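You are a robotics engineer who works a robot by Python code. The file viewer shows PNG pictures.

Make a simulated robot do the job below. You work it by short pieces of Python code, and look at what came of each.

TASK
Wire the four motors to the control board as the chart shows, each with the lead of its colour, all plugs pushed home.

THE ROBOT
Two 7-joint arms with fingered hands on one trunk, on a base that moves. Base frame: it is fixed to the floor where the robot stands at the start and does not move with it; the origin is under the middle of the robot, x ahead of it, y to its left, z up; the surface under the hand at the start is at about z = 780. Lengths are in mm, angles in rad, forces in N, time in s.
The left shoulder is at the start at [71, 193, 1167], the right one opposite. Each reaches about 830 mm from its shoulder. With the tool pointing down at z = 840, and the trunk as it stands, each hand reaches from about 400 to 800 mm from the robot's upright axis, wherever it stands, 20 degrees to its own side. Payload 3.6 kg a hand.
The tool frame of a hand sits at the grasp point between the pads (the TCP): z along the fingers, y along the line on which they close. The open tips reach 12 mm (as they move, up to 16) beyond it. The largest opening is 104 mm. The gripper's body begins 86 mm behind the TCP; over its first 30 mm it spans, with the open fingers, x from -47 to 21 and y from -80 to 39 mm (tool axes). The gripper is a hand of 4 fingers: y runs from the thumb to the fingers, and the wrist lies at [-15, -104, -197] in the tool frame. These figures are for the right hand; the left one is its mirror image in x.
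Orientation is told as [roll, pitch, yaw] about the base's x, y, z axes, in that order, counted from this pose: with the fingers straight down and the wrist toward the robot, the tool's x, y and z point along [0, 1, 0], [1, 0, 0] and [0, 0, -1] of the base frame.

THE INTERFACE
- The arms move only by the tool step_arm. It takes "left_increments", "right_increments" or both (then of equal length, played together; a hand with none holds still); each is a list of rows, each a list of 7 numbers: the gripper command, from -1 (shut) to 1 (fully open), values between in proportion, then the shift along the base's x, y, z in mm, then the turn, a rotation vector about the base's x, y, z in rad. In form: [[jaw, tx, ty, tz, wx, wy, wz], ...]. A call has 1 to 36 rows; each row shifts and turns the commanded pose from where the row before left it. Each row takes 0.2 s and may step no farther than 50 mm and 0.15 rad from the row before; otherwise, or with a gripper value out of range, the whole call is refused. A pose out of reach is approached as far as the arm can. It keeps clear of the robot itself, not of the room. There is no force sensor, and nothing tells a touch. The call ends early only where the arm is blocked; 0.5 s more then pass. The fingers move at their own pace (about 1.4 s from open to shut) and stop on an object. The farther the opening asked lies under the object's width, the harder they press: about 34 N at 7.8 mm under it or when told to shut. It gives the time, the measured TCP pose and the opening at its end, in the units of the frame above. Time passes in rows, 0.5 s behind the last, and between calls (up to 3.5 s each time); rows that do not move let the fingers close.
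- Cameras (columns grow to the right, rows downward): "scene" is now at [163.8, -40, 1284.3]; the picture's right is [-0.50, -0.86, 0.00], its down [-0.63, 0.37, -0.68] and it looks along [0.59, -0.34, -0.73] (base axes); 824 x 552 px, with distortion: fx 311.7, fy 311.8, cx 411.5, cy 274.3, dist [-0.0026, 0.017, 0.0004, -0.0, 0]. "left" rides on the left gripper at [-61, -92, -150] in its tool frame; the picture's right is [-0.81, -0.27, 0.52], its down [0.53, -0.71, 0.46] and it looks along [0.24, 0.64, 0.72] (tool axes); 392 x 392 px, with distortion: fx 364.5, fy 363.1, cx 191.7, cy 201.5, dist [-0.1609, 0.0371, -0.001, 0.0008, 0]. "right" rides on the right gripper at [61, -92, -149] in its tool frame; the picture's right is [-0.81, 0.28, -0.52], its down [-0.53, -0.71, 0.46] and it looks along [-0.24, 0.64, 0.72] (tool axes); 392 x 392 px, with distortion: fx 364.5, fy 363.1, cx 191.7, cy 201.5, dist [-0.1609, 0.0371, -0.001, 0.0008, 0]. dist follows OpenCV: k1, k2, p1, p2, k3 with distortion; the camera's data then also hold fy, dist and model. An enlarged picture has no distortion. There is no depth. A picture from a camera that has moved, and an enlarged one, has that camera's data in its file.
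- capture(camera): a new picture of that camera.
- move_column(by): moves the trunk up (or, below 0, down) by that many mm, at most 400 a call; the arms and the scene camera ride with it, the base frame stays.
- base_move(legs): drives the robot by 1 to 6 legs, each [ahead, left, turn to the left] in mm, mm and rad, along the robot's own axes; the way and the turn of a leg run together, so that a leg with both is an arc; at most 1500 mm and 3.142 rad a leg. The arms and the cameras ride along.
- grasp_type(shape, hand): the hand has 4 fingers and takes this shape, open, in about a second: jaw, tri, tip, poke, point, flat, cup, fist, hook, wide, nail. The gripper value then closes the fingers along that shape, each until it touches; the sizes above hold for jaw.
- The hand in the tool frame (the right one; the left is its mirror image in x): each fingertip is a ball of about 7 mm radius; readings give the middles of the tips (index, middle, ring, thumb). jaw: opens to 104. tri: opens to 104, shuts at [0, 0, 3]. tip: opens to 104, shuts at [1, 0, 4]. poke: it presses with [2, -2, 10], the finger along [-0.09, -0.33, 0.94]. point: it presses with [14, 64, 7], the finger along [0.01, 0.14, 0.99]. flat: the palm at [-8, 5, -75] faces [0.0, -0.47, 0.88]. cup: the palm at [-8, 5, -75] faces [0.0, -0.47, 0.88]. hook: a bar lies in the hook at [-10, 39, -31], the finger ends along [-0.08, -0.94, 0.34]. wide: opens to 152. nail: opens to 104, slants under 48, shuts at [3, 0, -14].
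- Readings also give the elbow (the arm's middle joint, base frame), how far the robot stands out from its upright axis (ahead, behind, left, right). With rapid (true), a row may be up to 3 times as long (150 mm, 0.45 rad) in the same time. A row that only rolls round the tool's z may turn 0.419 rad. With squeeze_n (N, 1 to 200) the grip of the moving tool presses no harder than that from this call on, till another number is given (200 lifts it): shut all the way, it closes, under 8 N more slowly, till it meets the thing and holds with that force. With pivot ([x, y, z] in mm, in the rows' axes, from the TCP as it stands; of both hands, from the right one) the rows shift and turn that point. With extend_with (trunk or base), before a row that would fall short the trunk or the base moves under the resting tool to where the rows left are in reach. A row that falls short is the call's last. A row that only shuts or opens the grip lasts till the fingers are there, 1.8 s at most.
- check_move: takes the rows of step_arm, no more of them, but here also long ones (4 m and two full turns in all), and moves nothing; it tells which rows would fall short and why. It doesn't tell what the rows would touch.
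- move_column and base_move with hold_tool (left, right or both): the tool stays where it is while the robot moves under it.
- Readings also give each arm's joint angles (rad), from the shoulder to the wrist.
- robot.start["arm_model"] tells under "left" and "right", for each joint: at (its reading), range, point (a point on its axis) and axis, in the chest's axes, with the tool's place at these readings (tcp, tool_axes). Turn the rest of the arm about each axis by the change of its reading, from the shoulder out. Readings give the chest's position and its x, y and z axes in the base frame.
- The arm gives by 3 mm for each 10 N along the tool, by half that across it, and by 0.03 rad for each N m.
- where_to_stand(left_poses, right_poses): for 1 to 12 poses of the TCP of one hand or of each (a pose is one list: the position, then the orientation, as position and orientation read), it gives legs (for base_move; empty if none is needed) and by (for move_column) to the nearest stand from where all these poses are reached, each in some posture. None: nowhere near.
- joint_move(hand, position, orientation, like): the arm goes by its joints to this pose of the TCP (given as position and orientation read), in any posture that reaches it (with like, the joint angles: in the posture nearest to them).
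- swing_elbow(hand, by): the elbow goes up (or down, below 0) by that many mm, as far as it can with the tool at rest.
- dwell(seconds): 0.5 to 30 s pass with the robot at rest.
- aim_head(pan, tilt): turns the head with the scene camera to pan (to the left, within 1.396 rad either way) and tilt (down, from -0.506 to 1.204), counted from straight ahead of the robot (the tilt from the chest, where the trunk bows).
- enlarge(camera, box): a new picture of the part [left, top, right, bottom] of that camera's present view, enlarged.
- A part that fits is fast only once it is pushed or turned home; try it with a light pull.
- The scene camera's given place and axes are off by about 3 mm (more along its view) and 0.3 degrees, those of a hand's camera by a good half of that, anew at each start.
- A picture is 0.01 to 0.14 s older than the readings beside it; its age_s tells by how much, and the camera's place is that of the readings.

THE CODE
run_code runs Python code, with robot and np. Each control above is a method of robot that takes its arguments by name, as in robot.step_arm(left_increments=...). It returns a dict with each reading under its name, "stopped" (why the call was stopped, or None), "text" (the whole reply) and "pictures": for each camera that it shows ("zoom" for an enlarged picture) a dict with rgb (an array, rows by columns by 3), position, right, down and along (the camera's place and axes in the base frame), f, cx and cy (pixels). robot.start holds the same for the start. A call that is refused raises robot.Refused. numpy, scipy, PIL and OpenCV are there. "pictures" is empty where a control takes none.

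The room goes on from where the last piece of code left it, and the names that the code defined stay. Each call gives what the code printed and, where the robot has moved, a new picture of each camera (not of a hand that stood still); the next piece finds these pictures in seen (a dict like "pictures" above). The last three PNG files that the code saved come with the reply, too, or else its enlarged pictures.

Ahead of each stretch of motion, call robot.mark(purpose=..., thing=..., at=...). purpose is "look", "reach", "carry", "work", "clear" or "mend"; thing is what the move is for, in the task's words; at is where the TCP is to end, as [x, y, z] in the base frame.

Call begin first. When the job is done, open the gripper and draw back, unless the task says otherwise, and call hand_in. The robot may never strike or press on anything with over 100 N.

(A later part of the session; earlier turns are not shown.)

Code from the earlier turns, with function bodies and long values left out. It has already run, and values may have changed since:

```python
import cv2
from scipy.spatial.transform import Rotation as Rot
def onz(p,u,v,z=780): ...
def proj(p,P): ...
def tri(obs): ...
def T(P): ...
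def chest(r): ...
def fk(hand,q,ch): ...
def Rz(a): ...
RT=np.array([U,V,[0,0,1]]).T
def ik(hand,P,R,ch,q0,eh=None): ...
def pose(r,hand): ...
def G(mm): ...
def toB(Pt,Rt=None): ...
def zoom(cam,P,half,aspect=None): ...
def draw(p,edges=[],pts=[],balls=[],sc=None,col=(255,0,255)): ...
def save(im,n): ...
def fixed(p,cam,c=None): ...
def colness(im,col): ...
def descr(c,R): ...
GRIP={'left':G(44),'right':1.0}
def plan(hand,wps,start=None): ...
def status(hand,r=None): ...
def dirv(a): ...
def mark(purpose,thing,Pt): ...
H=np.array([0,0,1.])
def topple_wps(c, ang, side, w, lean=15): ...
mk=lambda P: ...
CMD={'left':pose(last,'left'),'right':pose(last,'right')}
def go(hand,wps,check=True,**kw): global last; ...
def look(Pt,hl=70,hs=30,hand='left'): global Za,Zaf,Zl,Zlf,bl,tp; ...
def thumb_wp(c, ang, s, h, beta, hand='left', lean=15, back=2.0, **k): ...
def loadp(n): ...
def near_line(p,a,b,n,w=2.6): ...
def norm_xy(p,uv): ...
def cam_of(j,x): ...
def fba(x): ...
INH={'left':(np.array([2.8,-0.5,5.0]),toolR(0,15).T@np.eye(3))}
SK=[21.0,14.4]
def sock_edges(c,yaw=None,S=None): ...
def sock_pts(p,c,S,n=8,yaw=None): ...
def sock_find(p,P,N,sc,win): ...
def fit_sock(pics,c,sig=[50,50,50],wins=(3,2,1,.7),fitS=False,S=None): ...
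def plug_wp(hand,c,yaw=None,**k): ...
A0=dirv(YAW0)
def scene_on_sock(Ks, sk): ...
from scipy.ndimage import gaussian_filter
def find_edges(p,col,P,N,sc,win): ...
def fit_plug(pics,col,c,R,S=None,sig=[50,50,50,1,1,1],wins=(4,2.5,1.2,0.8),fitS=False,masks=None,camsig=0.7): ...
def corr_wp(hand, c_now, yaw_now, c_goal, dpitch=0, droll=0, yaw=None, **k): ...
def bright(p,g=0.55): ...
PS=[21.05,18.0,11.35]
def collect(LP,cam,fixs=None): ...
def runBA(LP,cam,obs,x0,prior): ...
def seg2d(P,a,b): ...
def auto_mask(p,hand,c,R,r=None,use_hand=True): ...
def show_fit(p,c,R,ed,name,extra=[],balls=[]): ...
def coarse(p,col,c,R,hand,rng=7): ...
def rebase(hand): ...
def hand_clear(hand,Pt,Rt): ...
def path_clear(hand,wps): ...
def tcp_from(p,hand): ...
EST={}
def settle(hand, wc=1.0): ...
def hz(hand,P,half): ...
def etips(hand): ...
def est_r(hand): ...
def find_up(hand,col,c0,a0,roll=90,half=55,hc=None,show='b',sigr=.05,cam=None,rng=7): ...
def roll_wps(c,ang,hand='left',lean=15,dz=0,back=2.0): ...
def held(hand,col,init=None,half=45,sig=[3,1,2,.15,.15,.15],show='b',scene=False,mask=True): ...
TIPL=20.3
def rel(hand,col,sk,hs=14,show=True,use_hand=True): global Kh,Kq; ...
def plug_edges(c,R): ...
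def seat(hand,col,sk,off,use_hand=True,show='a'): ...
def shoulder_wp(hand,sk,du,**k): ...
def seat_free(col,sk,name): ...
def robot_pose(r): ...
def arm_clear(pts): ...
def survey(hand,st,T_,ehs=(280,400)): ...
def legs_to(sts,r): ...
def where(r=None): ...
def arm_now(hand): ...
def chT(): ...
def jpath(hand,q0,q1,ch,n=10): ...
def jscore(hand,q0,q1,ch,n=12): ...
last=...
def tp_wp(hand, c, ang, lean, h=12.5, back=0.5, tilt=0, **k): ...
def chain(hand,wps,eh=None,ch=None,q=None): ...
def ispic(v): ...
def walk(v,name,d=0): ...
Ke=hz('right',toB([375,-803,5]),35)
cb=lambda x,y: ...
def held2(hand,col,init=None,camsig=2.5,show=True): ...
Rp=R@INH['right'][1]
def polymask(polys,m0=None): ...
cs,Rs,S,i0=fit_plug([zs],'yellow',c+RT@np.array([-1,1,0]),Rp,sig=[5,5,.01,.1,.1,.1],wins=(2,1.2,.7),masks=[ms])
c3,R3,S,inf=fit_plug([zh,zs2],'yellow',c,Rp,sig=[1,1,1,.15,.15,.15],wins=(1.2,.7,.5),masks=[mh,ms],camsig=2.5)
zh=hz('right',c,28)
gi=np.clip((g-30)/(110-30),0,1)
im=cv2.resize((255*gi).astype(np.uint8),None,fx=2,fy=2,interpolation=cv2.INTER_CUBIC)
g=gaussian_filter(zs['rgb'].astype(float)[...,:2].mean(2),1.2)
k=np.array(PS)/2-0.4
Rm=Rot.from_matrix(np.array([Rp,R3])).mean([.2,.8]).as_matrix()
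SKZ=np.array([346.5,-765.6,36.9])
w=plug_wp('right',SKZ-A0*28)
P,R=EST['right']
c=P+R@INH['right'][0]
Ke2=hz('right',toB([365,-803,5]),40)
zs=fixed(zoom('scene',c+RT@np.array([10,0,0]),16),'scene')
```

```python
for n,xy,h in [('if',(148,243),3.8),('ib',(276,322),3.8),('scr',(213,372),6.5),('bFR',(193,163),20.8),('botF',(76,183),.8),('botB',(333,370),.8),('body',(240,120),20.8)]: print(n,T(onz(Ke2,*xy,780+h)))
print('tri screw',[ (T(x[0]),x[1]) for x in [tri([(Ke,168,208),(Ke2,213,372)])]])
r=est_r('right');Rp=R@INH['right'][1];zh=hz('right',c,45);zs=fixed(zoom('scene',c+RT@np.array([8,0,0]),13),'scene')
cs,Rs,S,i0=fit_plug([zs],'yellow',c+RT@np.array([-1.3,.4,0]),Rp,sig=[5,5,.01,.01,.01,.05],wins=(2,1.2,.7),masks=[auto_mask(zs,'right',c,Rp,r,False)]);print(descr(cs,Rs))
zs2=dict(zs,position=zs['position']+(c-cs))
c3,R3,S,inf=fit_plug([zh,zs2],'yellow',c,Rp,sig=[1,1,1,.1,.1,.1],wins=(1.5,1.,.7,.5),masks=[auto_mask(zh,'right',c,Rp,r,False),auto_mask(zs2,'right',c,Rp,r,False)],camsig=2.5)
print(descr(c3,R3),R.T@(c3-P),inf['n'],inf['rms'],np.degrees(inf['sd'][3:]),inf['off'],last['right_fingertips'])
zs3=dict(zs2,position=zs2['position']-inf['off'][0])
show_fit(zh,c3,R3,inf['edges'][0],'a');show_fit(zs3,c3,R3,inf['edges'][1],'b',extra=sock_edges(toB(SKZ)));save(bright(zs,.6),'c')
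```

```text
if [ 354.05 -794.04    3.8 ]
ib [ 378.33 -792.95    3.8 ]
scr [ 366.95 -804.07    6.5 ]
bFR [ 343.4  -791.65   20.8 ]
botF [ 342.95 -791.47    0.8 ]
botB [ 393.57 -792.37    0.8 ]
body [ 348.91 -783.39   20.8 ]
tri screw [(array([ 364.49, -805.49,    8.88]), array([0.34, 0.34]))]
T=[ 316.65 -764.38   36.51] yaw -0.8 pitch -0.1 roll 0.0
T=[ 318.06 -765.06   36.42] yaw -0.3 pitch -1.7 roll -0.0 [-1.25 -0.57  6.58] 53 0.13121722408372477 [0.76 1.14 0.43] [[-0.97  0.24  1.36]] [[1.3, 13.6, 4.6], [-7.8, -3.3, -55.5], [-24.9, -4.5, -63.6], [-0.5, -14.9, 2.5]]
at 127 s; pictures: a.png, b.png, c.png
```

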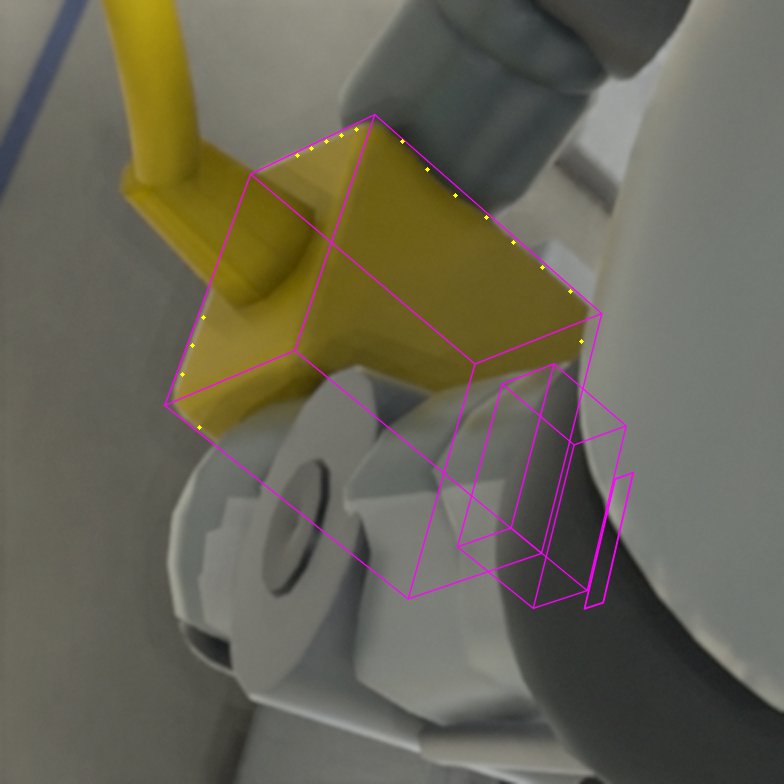

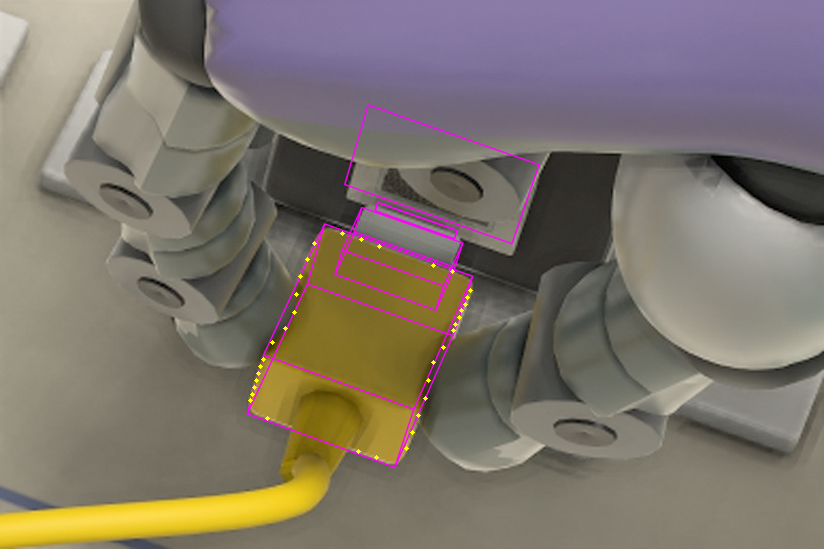

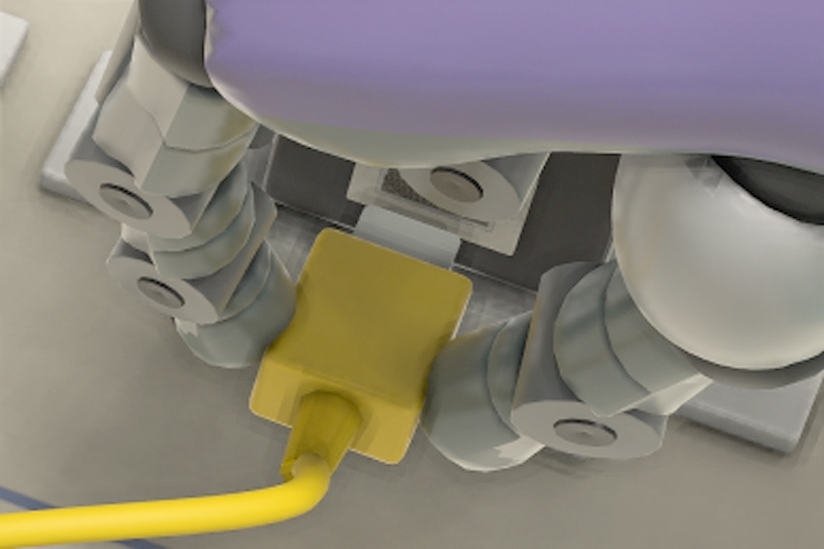

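```python
print(SK)
for hh in (36.9,36.2):
    a=T(onz(zs3,347,198,780+hh-SK[1]/2));b=T(onz(zs3,512,255,780+hh-SK[1]/2));print(a,b,(a+b)/2,np.degrees(np.arctan2(*(a-b)[[0,1]])))
print('tip',T(c3+R3[:,0]*TIPL))
```

```text
[21.0, 14.4]
[ 344.67 -756.12   29.7 ] [ 344.7  -776.73   29.7 ] [ 344.69 -766.43   29.7 ] -0.09759145059415543
[ 345.29 -756.05   29.  ] [ 345.33 -776.7    29.  ] [ 345.31 -766.38   29.  ] -0.09759145059365558
tip [ 338.35 -765.19   37.02]
at 127 s; pictures: none, as the robot has not moved
```

```python
SKZ=np.array([345.0,-766.3,36.6]);INH['right']=(R.T@(c3-P),R.T@R3);offZ=zs3['position']-zs['position']
mark('work','yellow lead plug into motor Z',SKZ-A0*14+6*H)
cn=T(c3)
w1=corr_wp('right',cn,-0.3,SKZ-A0*23.5-0.2*H,dpitch=-0.8);w2=dict(d=A0*7.5,n=2)
go('right',[dict(w1,n=1),w2,dict(n=1)]);settle('right',0)
def look2(hand,col,sk,off,init=None,hs=13):
    P,R=EST[hand];c0,R0_=INH[hand] if init is None else init;c=P+R@c0;Rp=R@R0_;r=est_r(hand)
    zh=hz(hand,c,45);c1,R1,S,i1=fit_plug([zh],col,c,Rp,sig=[2,2,1,.06,.06,.06],wins=(3,2,1.2,.7,.5),masks=[auto_mask(zh,hand,c,Rp,r,False)])
    print('hand ',descr(c1,R1),'c-sk',T(c1)-sk,'in tool',R.T@(c1-P),'rms %.3f'%i1['rms']);show_fit(zh,c1,R1,i1['edges'][0],'a')
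    zs=fixed(zoom('scene',toB(sk-A0*12),hs),'scene');zs=dict(zs,position=zs['position']+off)
    c2,R2,S,i2=fit_plug([zs],col,c1,R1,sig=[5,5,.01,.03,.03,.1],wins=(3,2,1.2,.7,.5),masks=[auto_mask(zs,hand,c1,R1,r,False)])
    print('scene',descr(c2,R2),'c-sk',T(c2)-sk,'rms %.3f'%i2['rms'],last[hand+'_fingertips'][0],last[hand+'_fingertips'][3]);show_fit(zs,c2,R2,i2['edges'][0],'b',extra=sock_edges(toB(sk)));save(bright(zs,.6),'c')
    return c1,R1,c2,R2
o=look2('right','yellow',SKZ,offZ)
```

```text
t=128.2 right TCP [324.78, -766.51, 41.9] ang 0.2 lean 13.7 tilt -5.7 w 14.2 el [  235.83 -1098.14   419.7 ] q [2.337, 0.841, -2.491, 1.852, 0.675, -0.094, 0.611] stop None
   meas-cmd [-1.47, -0.22, -0.63] [-0.24, -0.34, 0.13]
   est [324.71, -766.45, 42.08] est-cmd [-1.54, -0.17, -0.45] cam-read [-0.1, 0.1, 0.4]
hand  T=[ 326.3  -766.04   35.93] yaw -0.3 pitch -0.9 roll 2.3 c-sk [-18.7    0.26  -0.67] in tool [-0.1  -0.25  6.36] rms 0.071
scene T=[ 326.89 -765.79   35.93] yaw -2.4 pitch -1.7 roll 2.2 c-sk [-18.11   0.51  -0.67] rms 0.152 [1.3, 13.6, 4.6] [1.1, -15.9, 3.0]
at 128 s; pictures: scene, right, a.png, b.png, c.png
```

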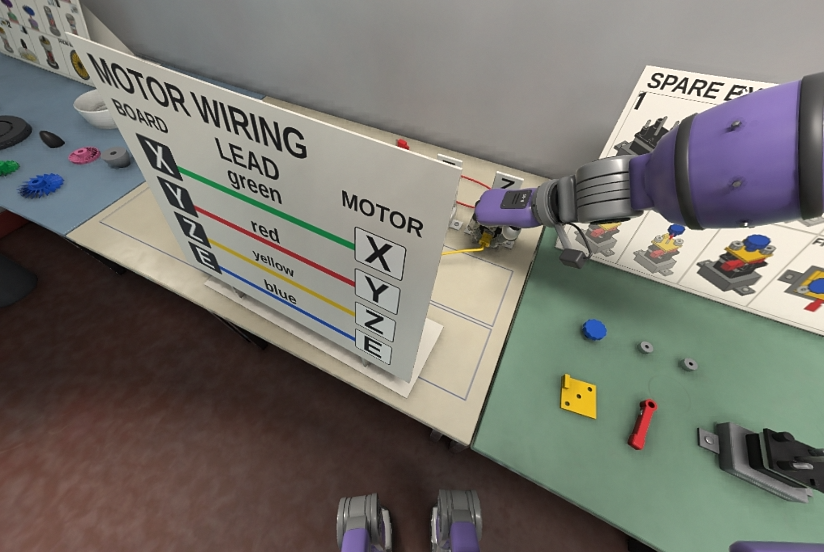

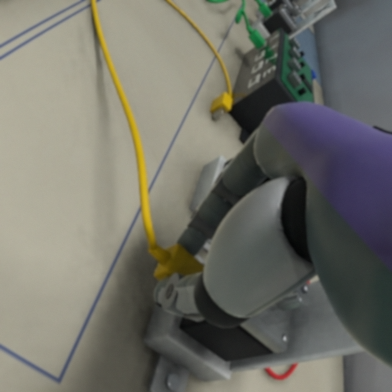

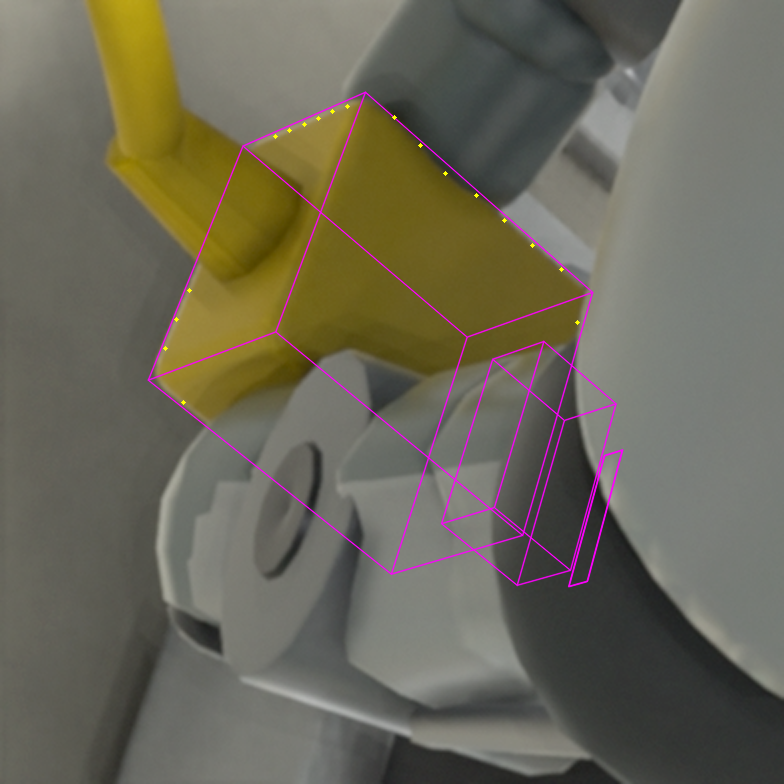

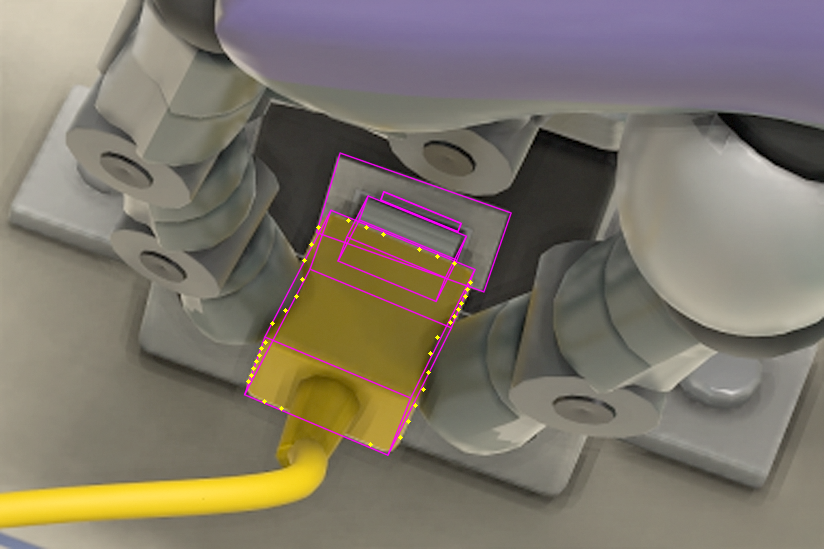

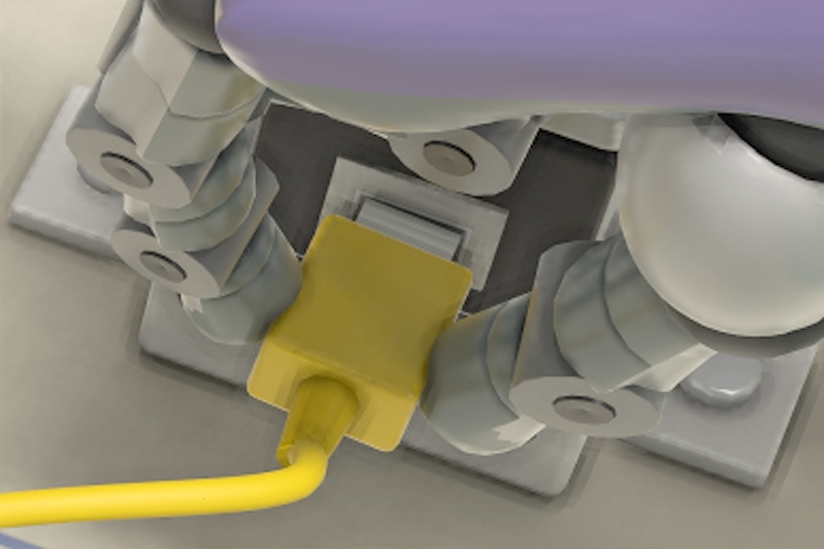

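```python
def push_wp(hand,sk,d,dyaw=0,dv=0,dh=0,piv=14,**k):
    P,R=CMD[hand];Pt=T(P);Rt=RT.T@R;pv=sk-A0*piv;dR=Rz(np.radians(dyaw))
    return dict(p=pv+dR@(Pt-pv)+A0*d+np.array([0,dv,dh]),R=dR@Rt,**k)
go('right',[push_wp('right',SKZ,7,dyaw=2.5,dh=.3,g=G(9),n=3),dict(n=1)],squeeze_n=24);settle('right',0)
o=look2('right','yellow',SKZ,offZ)
```

```text
t=129.5 right TCP [327.95, -765.94, 42.8] ang 2.5 lean 13.2 tilt -5.9 w 13.6 el [  238.25 -1081.28   428.4 ] q [2.377, 0.796, -2.566, 1.812, 0.693, 0.0, 0.613] stop None
   meas-cmd [-5.31, 0.62, -0.03] [-0.03, 0.24, -0.02]
   est [327.58, -766.17, 42.97] est-cmd [-5.68, 0.39, 0.14] cam-read [-0.7, -0.5, 0.3]
hand  T=[ 327.84 -765.21   36.86] yaw -0.1 pitch 0.9 roll 1.5 c-sk [-17.16   1.09   0.26] in tool [1.09 0.3  6.09] rms 0.128
scene T=[ 328.34 -765.69   36.86] yaw -1.3 pitch 0.7 roll 1.2 c-sk [-16.66   0.61   0.26] rms 0.134 [1.0, 12.6, 3.2] [2.0, -14.4, 3.5]
at 130 s; pictures: scene, right, a.png, b.png, c.png
```

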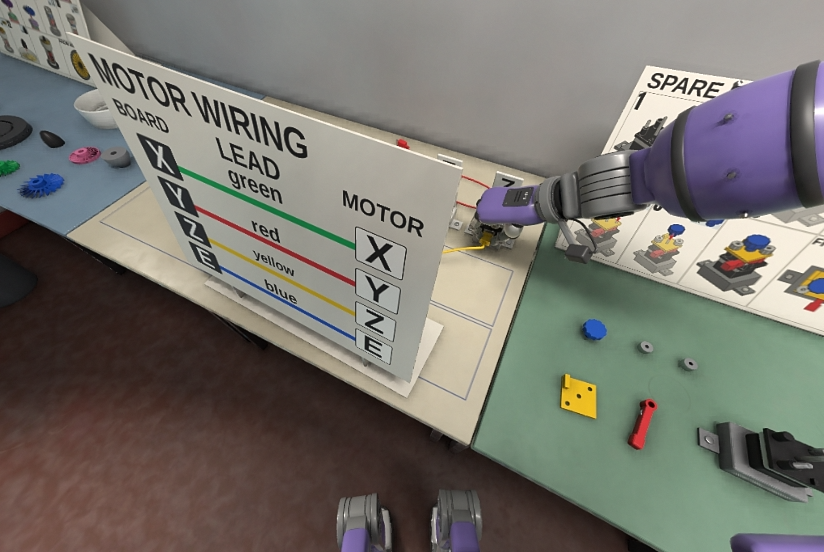

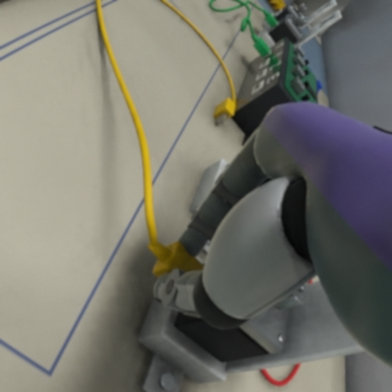

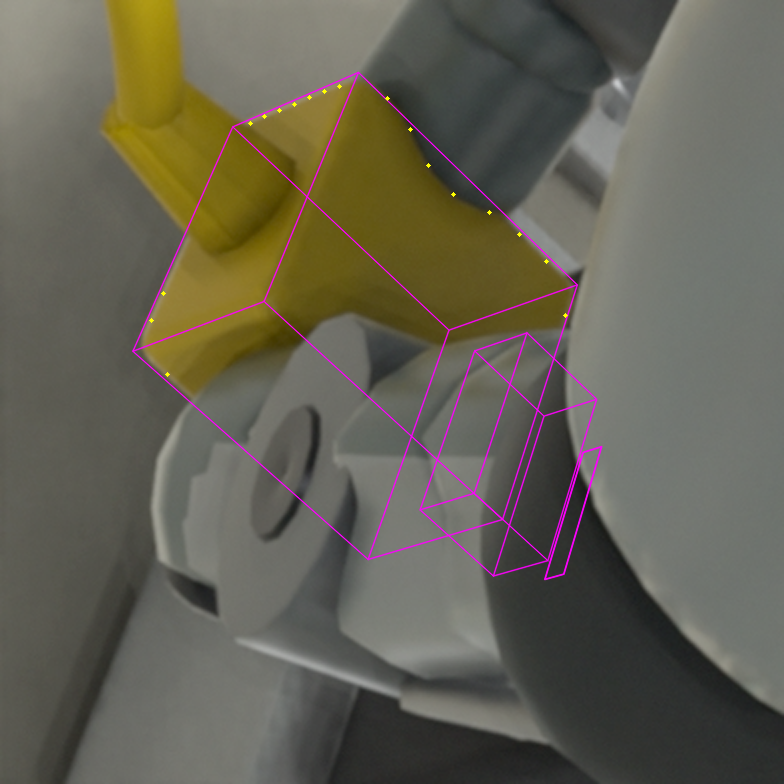

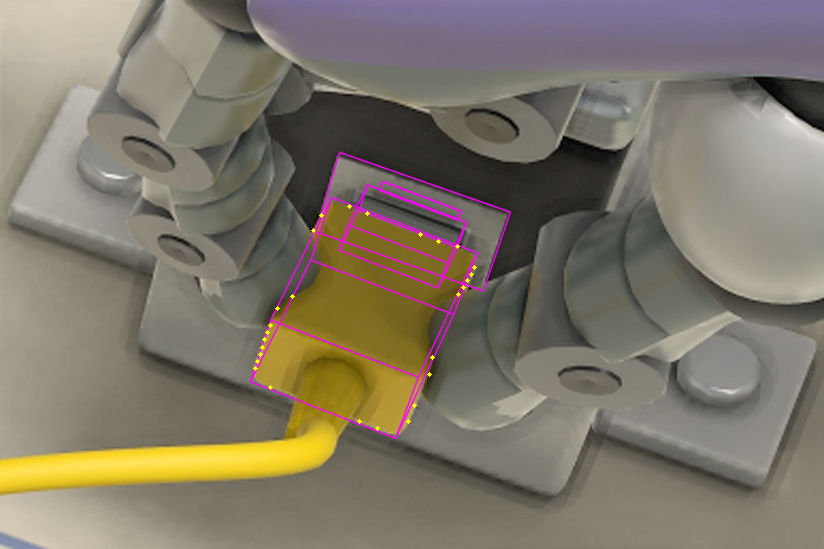

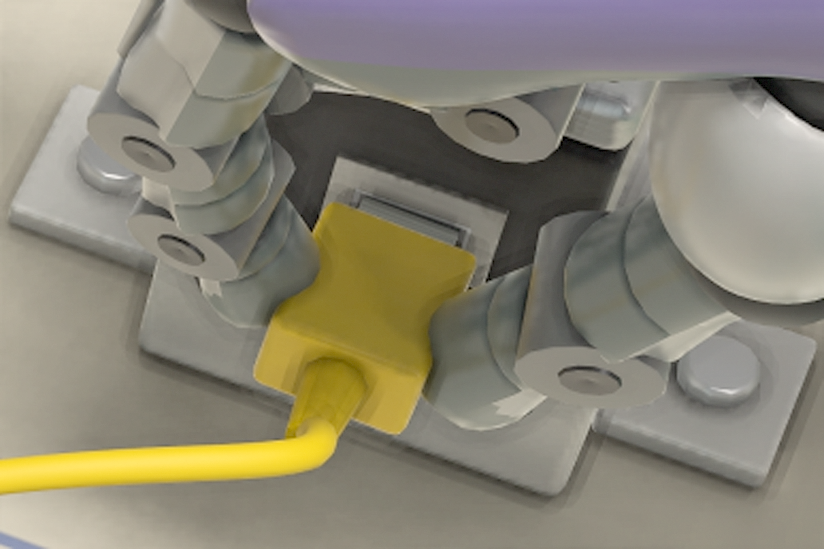

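```python
go('right',[push_wp('right',SKZ,5,dyaw=1.5,dh=-1.0,dv=-0.3,n=3),dict(n=1)]);settle('right',0)
o=look2('right','yellow',SKZ,offZ,init=(np.array([1.1,0.3,6.1]),INH['right'][1]))
```

```text
t=130.6 right TCP [329.83, -765.69, 43.4] ang 4.1 lean 12.9 tilt -6.1 w 14.1 el [  235.88 -1082.88   434.2 ] q [2.381, 0.78, -2.583, 1.785, 0.468, 0.051, 0.829] stop None
   meas-cmd [-8.44, 1.16, 1.57] [0.17, 0.49, 0.17]
   est [329.59, -765.66, 43.12] est-cmd [-8.68, 1.18, 1.29] cam-read [-0.5, 0.1, -0.6]
hand  T=[ 328.87 -764.76   37.15] yaw -1.0 pitch 0.0 roll 2.0 c-sk [-16.13   1.54   0.55] in tool [1.97 0.31 5.75] rms 0.123
scene T=[ 328.42 -765.47   37.15] yaw -2.4 pitch -0.4 roll 1.5 c-sk [-16.58   0.83   0.55] rms 0.132 [1.0, 12.6, 3.2] [2.3, -13.7, 2.7]
at 131 s; pictures: scene, a.png, b.png, c.png
```

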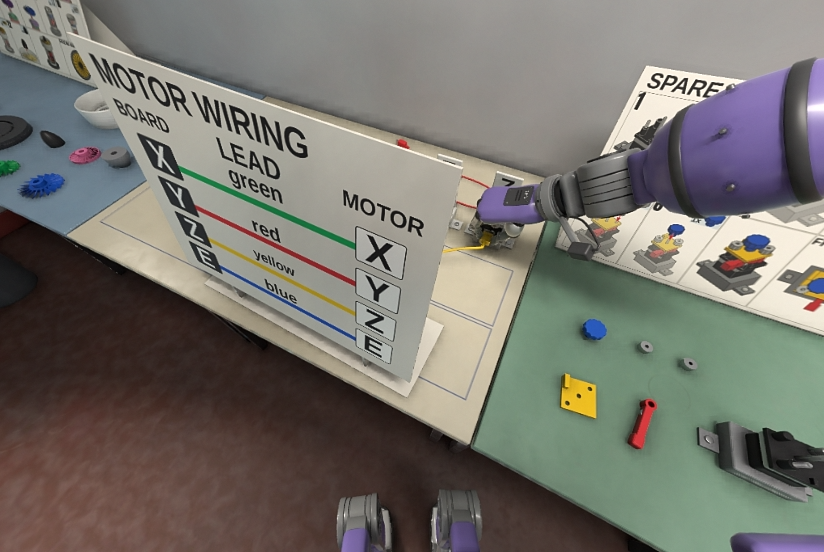

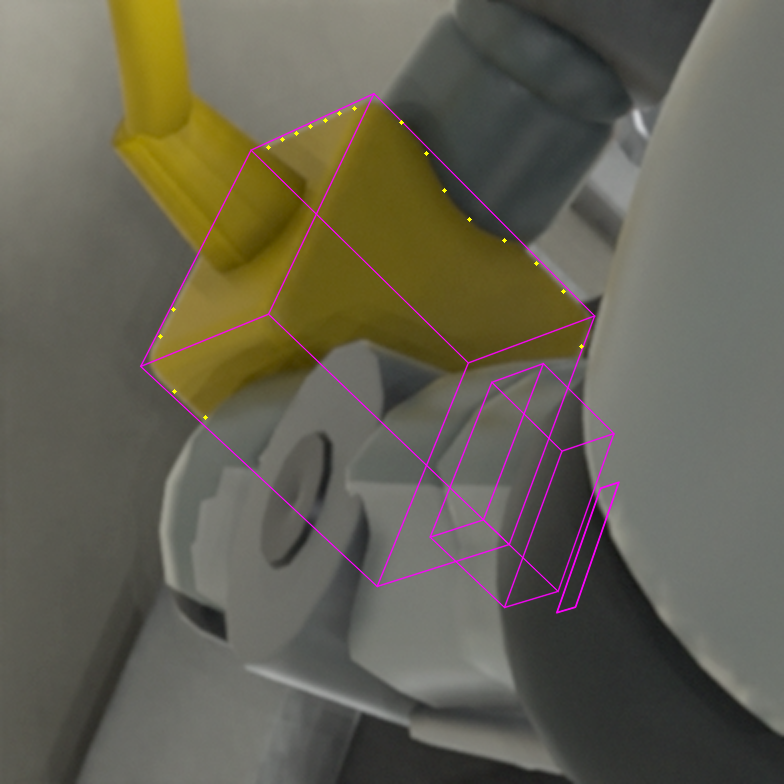

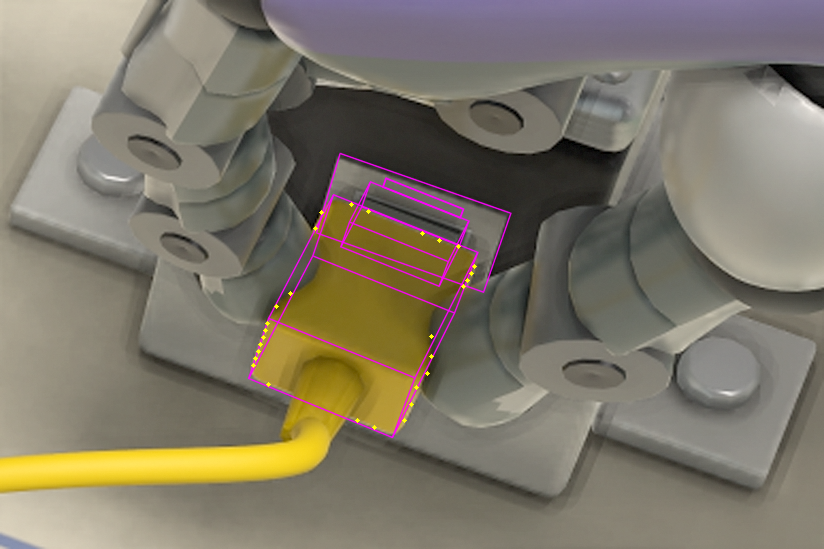

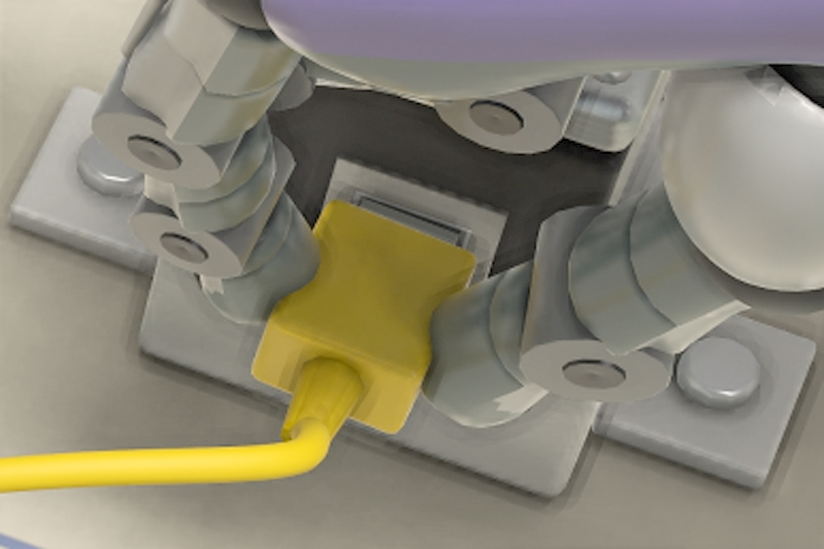

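```python
zs=zoom('scene',toB(SKZ-A0*4),8);im=bright(zs,.6)[170:330,330:570];save(cv2.resize(im,None,fx=4,fy=4,interpolation=cv2.INTER_CUBIC),'a')
pr=robot.capture(camera='right')['pictures']['right'];save(cv2.resize(bright(pr,.6),None,fx=2,fy=2,interpolation=cv2.INTER_CUBIC),'b')
save(bright(zoom('scene',toB(SKZ+np.array([-20,0,50])),50),.6),'c')
print(last['text'])
```

```text
time_s: 130.6
left_position: [57.5, -206.4, 1059.6]
left_orientation: [-0.002, 0.006, 1.166]
left_grip_width: 25.2
left_shape: tip
left_fingertips: [[-0.3, 19.9, 2.8], [8.8, -3.0, -46.4], [25.0, -6.9, -55.2], [0.0, -21.1, 3.0]]
left_joint angles: [2.532, 2.412, -1.271, 2.41, 1.372, -1.73, 0.593]
left_elbow: [-191.7, -407.7, 1072.3]
right_position: [645.3, -680.2, 823.4]
right_orientation: [-0.227, -0.107, 1.585]
right_grip_width: 14.1
right_shape: tip
right_fingertips: [[1.0, 12.6, 3.2], [-9.4, -2.3, -57.9], [-25.1, -3.4, -64.9], [2.3, -13.7, 2.7]]
right_joint angles: [2.381, 0.78, -2.583, 1.785, 0.468, 0.051, 0.829]
right_elbow: [525.6, -988.6, 1214.2]
right joints allow a turn about the tool's z of: [2.967, 0.0]
trunk travel left (down, up): [-399.0, 138.0]
robot x, y, heading: [90.9, -741.6, 0.415]
stands out: [567.0, 260.0, 560.0, 479.0]
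chest position: [140.8, -719.8, 1172.4]
chest axes: [[0.8046, 0.3542, -0.4766], [-0.4033, 0.9151, -0.0007], [0.4359, 0.1928, 0.8791]]
head pan, tilt: [-0.052, 0.998]
at 131 s; pictures: a.png, b.png, c.png
```

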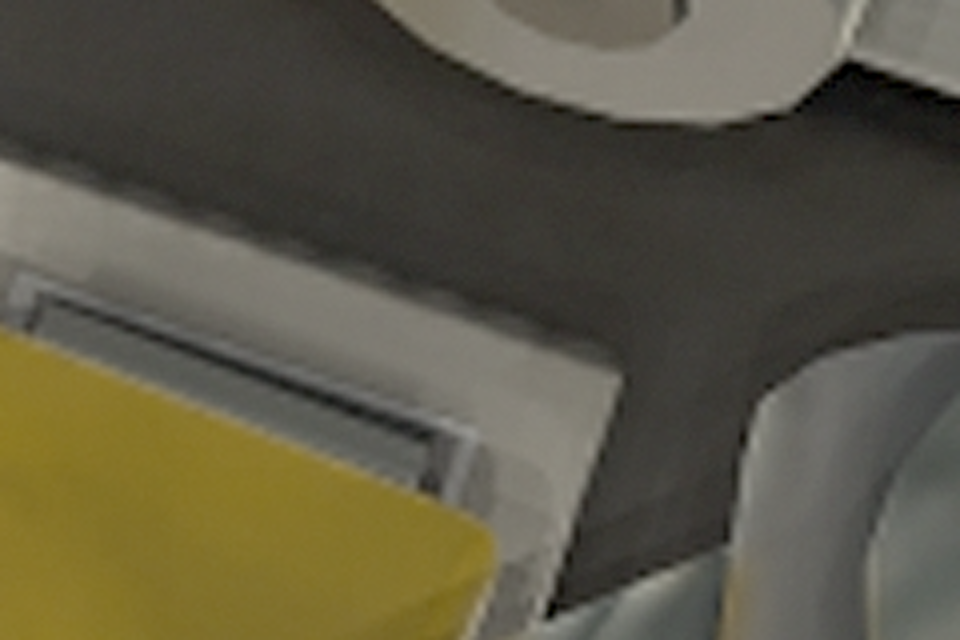

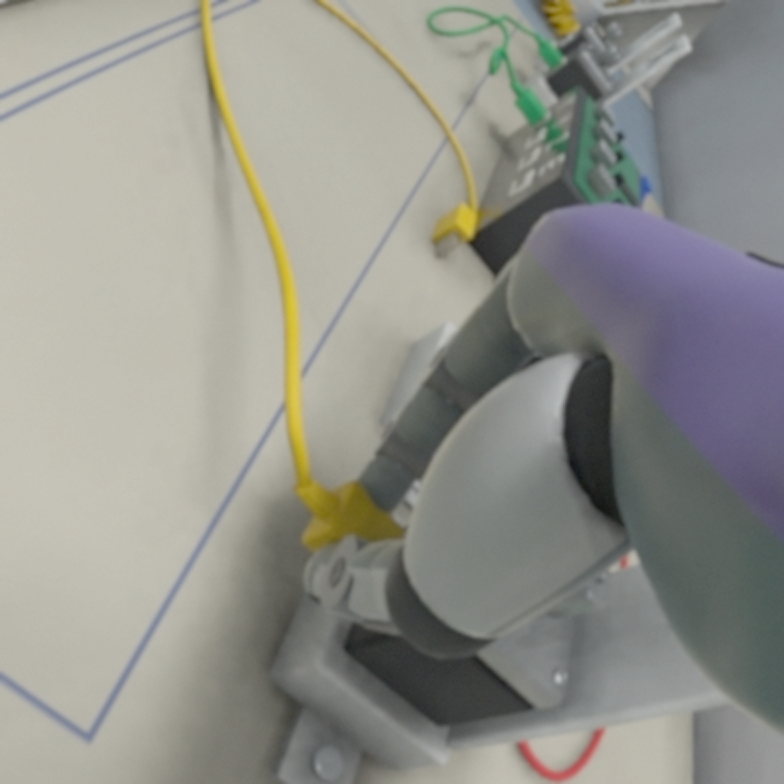

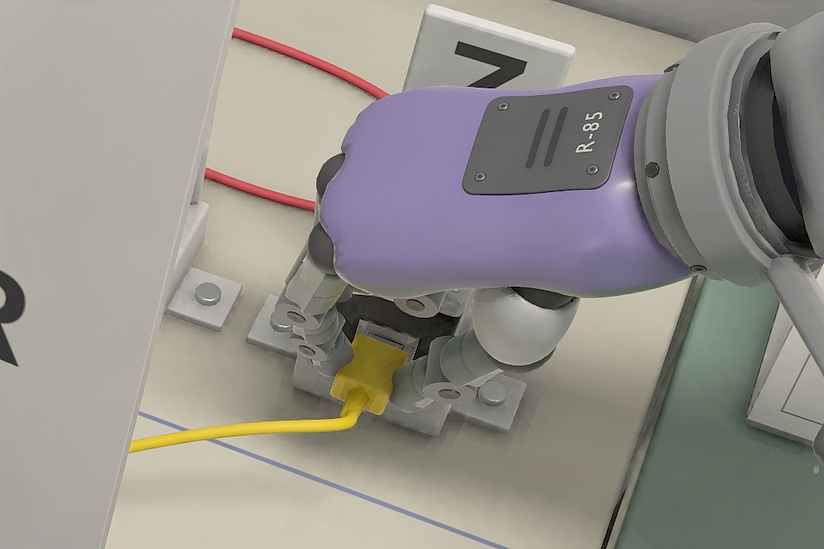

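```python
q=np.array(last['right_joint angles']);pp,RR,pts=fk('right',q,chest(last));print('fk',T(pp),'read',T(pose(last,'right')[0]),'cmd',T(CMD['right'][0]))
g=GRIP['right']
for d in (0,3,8):
    print(d,robot.check_move(right_increments=[[g]+list(map(float,RT@(A0*d)))+[0,0,0]])['text'][:400])
chn=chT();Pc,Rc=T(CMD['right'][0]),RT.T@CMD['right'][1]
for eh in (440,420,380,340,300): 
    qq,e,pts=ik('right',Pc,Rc,chn,q,eh);print(eh,qq,'%.1f'%e,np.round(pts[3]),round(arm_clear(pts)))
lag=RT.T@(pose(last,'right')[0]-CMD['right'][0]);zt=Rc[:,2];F=(lag@zt)*zt/0.3+(lag-(lag@zt)*zt)/0.15;print('F',F)
```

```text
fk [ 329.32 -765.03   42.06] read [ 329.83 -765.69   43.4 ] cmd [ 338.27 -766.85   41.83]
0 every row is in reach
right fingertips at the last pose, as now bent (base frame): [[653.0, -669.0, 819.0], [648.0, -690.0, 879.0], [662.0, -693.0, 890.0], [651.0, -696.0, 816.0]]
3 every row is in reach
right fingertips at the last pose, as now bent (base frame): [[656.0, -669.0, 819.0], [651.0, -690.0, 879.0], [665.0, -693.0, 890.0], [654.0, -696.0, 816.0]]
8 every row is in reach
right fingertips at the last pose, as now bent (base frame): [[661.0, -669.0, 819.0], [656.0, -691.0, 879.0], [670.0, -694.0, 890.0], [659.0, -696.0, 816.0]]
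440 [ 2.37  0.79 -2.57  1.76  0.15  0.06  1.13] 0.1 [  238. -1083.   429.] 270
420 [ 2.34  0.82 -2.51  1.76 -0.47  0.07  1.73] 0.0 [  237. -1090.   421.] 271
380 [ 2.14  0.95 -2.19  1.76 -1.4   0.24  2.51] 0.0 [  230. -1121.   380.] 271
340 [ 1.88  1.01 -1.83  1.76 -1.57  0.41  2.56] 0.0 [  219. -1139.   340.] 271
300 [ 1.59  1.02 -1.45  1.76 -1.68  0.57  2.54] 0.0 [  205. -1149.   300.] 271
F [-53.84   9.04  -0.03]
at 131 s; pictures: scene
```

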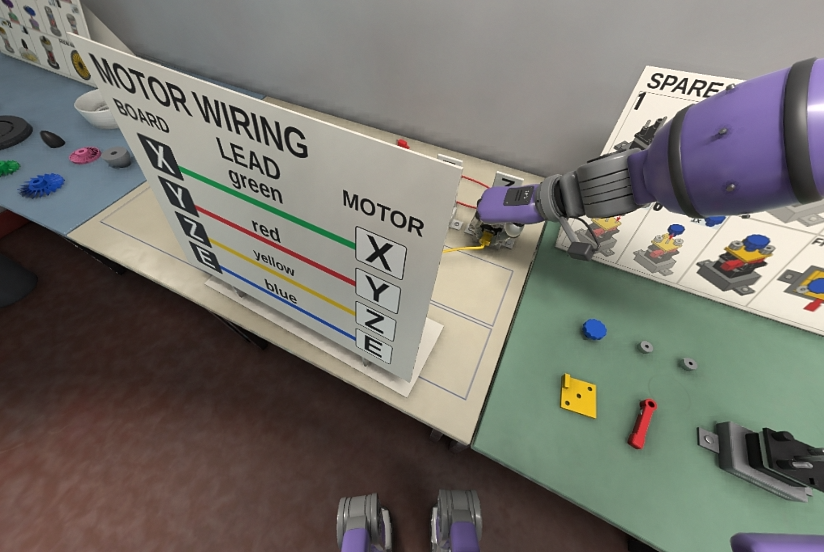

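```python
def push_wp(hand,sk,d,dyaw=0,dv=0,dh=0,droll=0,piv=14,base=None,**k):
    if base is None: P,R=CMD[hand];Pt=T(P);Rt=RT.T@R
    else: Pt,Rt=base['p'],base['R']
    pv=sk-A0*piv;dR=Rz(np.radians(dyaw))@Rot.from_rotvec(A0*np.radians(droll)).as_matrix()
    return dict(p=pv+dR@(Pt-pv)+A0*d+np.array([0,dv,dh]),R=dR@Rt,**k)
w1=push_wp('right',SKZ,-6.5,dv=1.0,dh=0.6,droll=-2.5,n=2)
go('right',[w1,dict(n=1)]);settle('right',0)
o=look2('right','yellow',SKZ,offZ,init=(np.array([0.6,0.3,6.0]),INH['right'][1]))
def force(hand):
    lag=RT.T@(EST[hand][0]-CMD[hand][0]);zt=(RT.T@CMD[hand][1])[:,2];F=(lag@zt)*zt/0.3+(lag-(lag@zt)*zt)/0.15;print('F about',np.round(F));return F
force('right')
```

```text
t=134.1 right TCP [333.48, -767.39, 41.2] ang 4.0 lean 13.3 tilt -3.4 w 13.5 el [  210.81 -1146.35   315.3 ] q [1.7, 1.018, -1.578, 1.792, -1.752, 0.569, 2.669] stop None
   meas-cmd [1.71, -1.84, -1.25] [0.01, -0.07, -0.55]
   est [332.85, -767.06, 41.89] est-cmd [1.08, -1.5, -0.56] cam-read [-1.3, 0.7, 1.4]
hand  T=[ 333.28 -766.84   36.05] yaw 6.0 pitch -1.9 roll -1.9 c-sk [-11.72  -0.54  -0.55] in tool [ 0.9  -0.18  5.79] rms 0.119
scene T=[ 332.98 -767.25   36.05] yaw 5.9 pitch -1.8 roll -1.4 c-sk [-12.02  -0.95  -0.55] rms 0.177 [3.5, 12.7, 4.2] [-0.2, -14.9, 3.7]
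F about [  7. -10.  -2.]
at 134 s; pictures: scene, a.png, b.png, c.png
```

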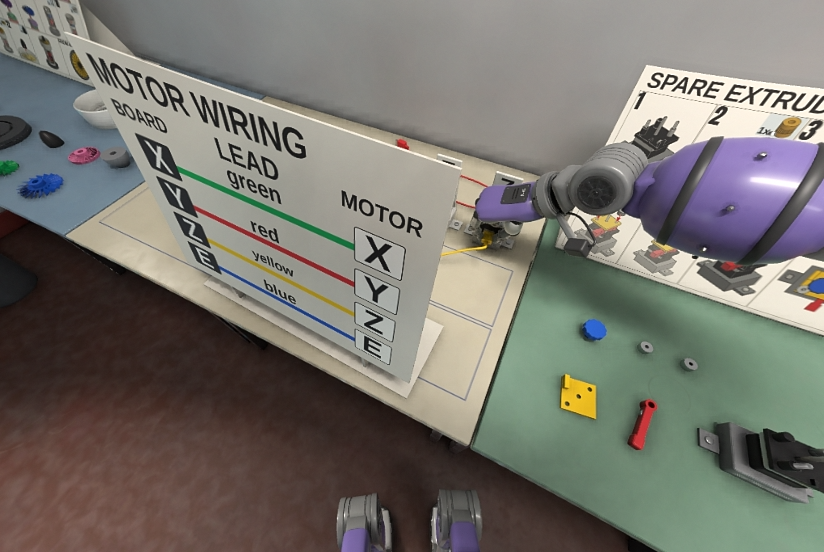

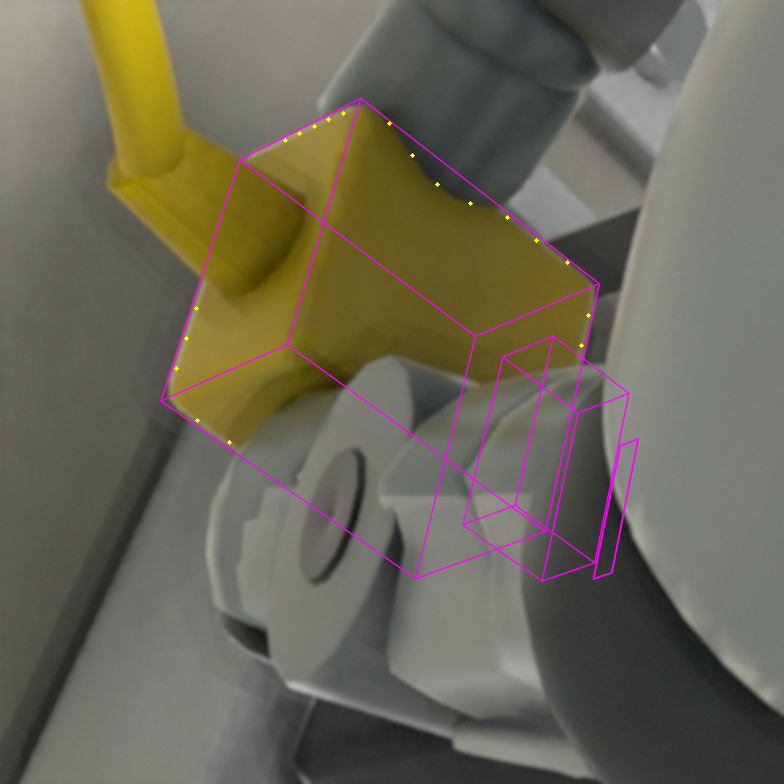

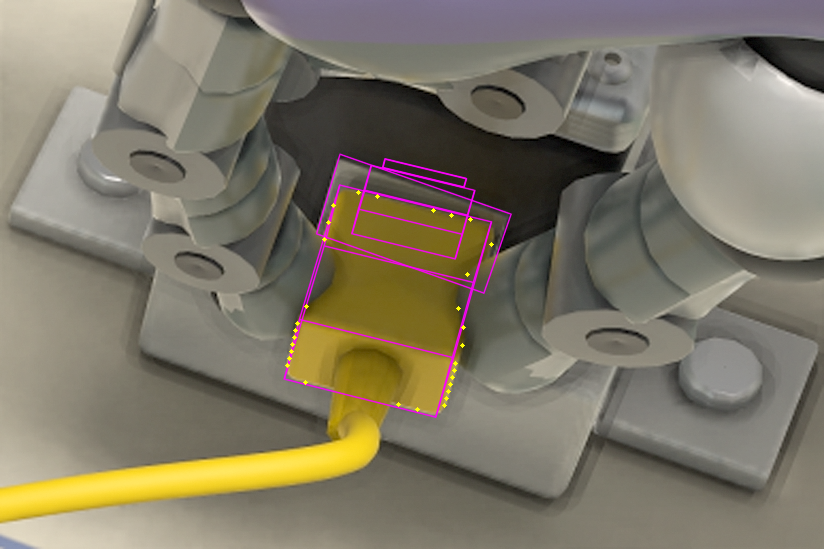

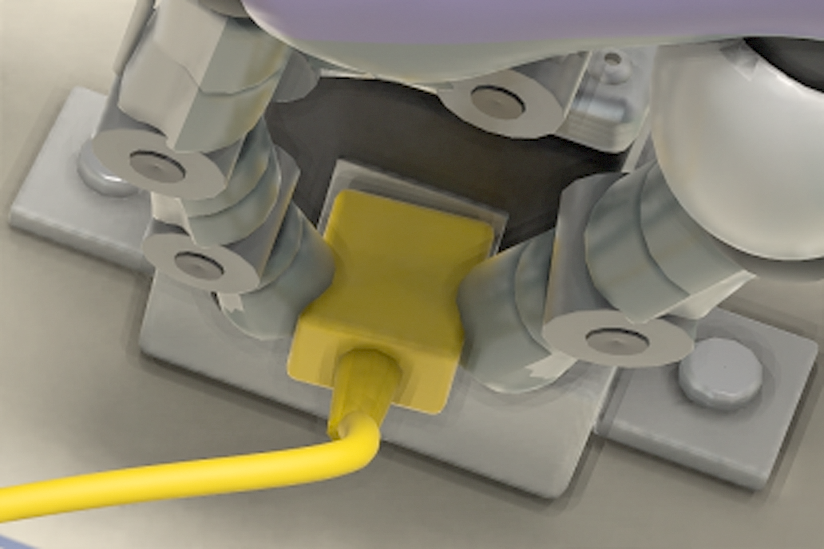

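```python
go('right',[push_wp('right',SKZ,7,dyaw=-2,dv=-1.0,droll=0.7,n=3),dict(n=1)]);settle('right',0)
o=look2('right','yellow',SKZ,offZ,init=(np.array([1.5,0.,5.8]),INH['right'][1]));force('right')
```

```text
t=135.1 right TCP [333.14, -766.82, 42.3] ang 2.7 lean 13.1 tilt -3.9 w 13.5 el [  211.24 -1143.11   312.3 ] q [1.693, 1.016, -1.573, 1.789, -1.77, 0.56, 2.7] stop None
   meas-cmd [-5.65, -0.1, -0.16] [-0.24, 0.1, 0.19]
   est [333.45, -766.61, 42.31] est-cmd [-5.34, 0.11, -0.15] cam-read [0.6, 0.4, 0.0]
hand  T=[ 332.96 -766.47   36.53] yaw 1.9 pitch -0.8 roll 0.3 c-sk [-12.04  -0.17  -0.07] in tool [ 1.78 -0.23  5.52] rms 0.119
scene T=[ 333.2  -766.31   36.53] yaw -0.1 pitch -0.5 roll -0.7 c-sk [-11.8   -0.01  -0.07] rms 0.134 [1.8, 12.9, 4.4] [0.9, -15.0, 3.2]
F about [-35.   1.  -4.]
at 135 s; pictures: scene, a.png, b.png, c.png
```

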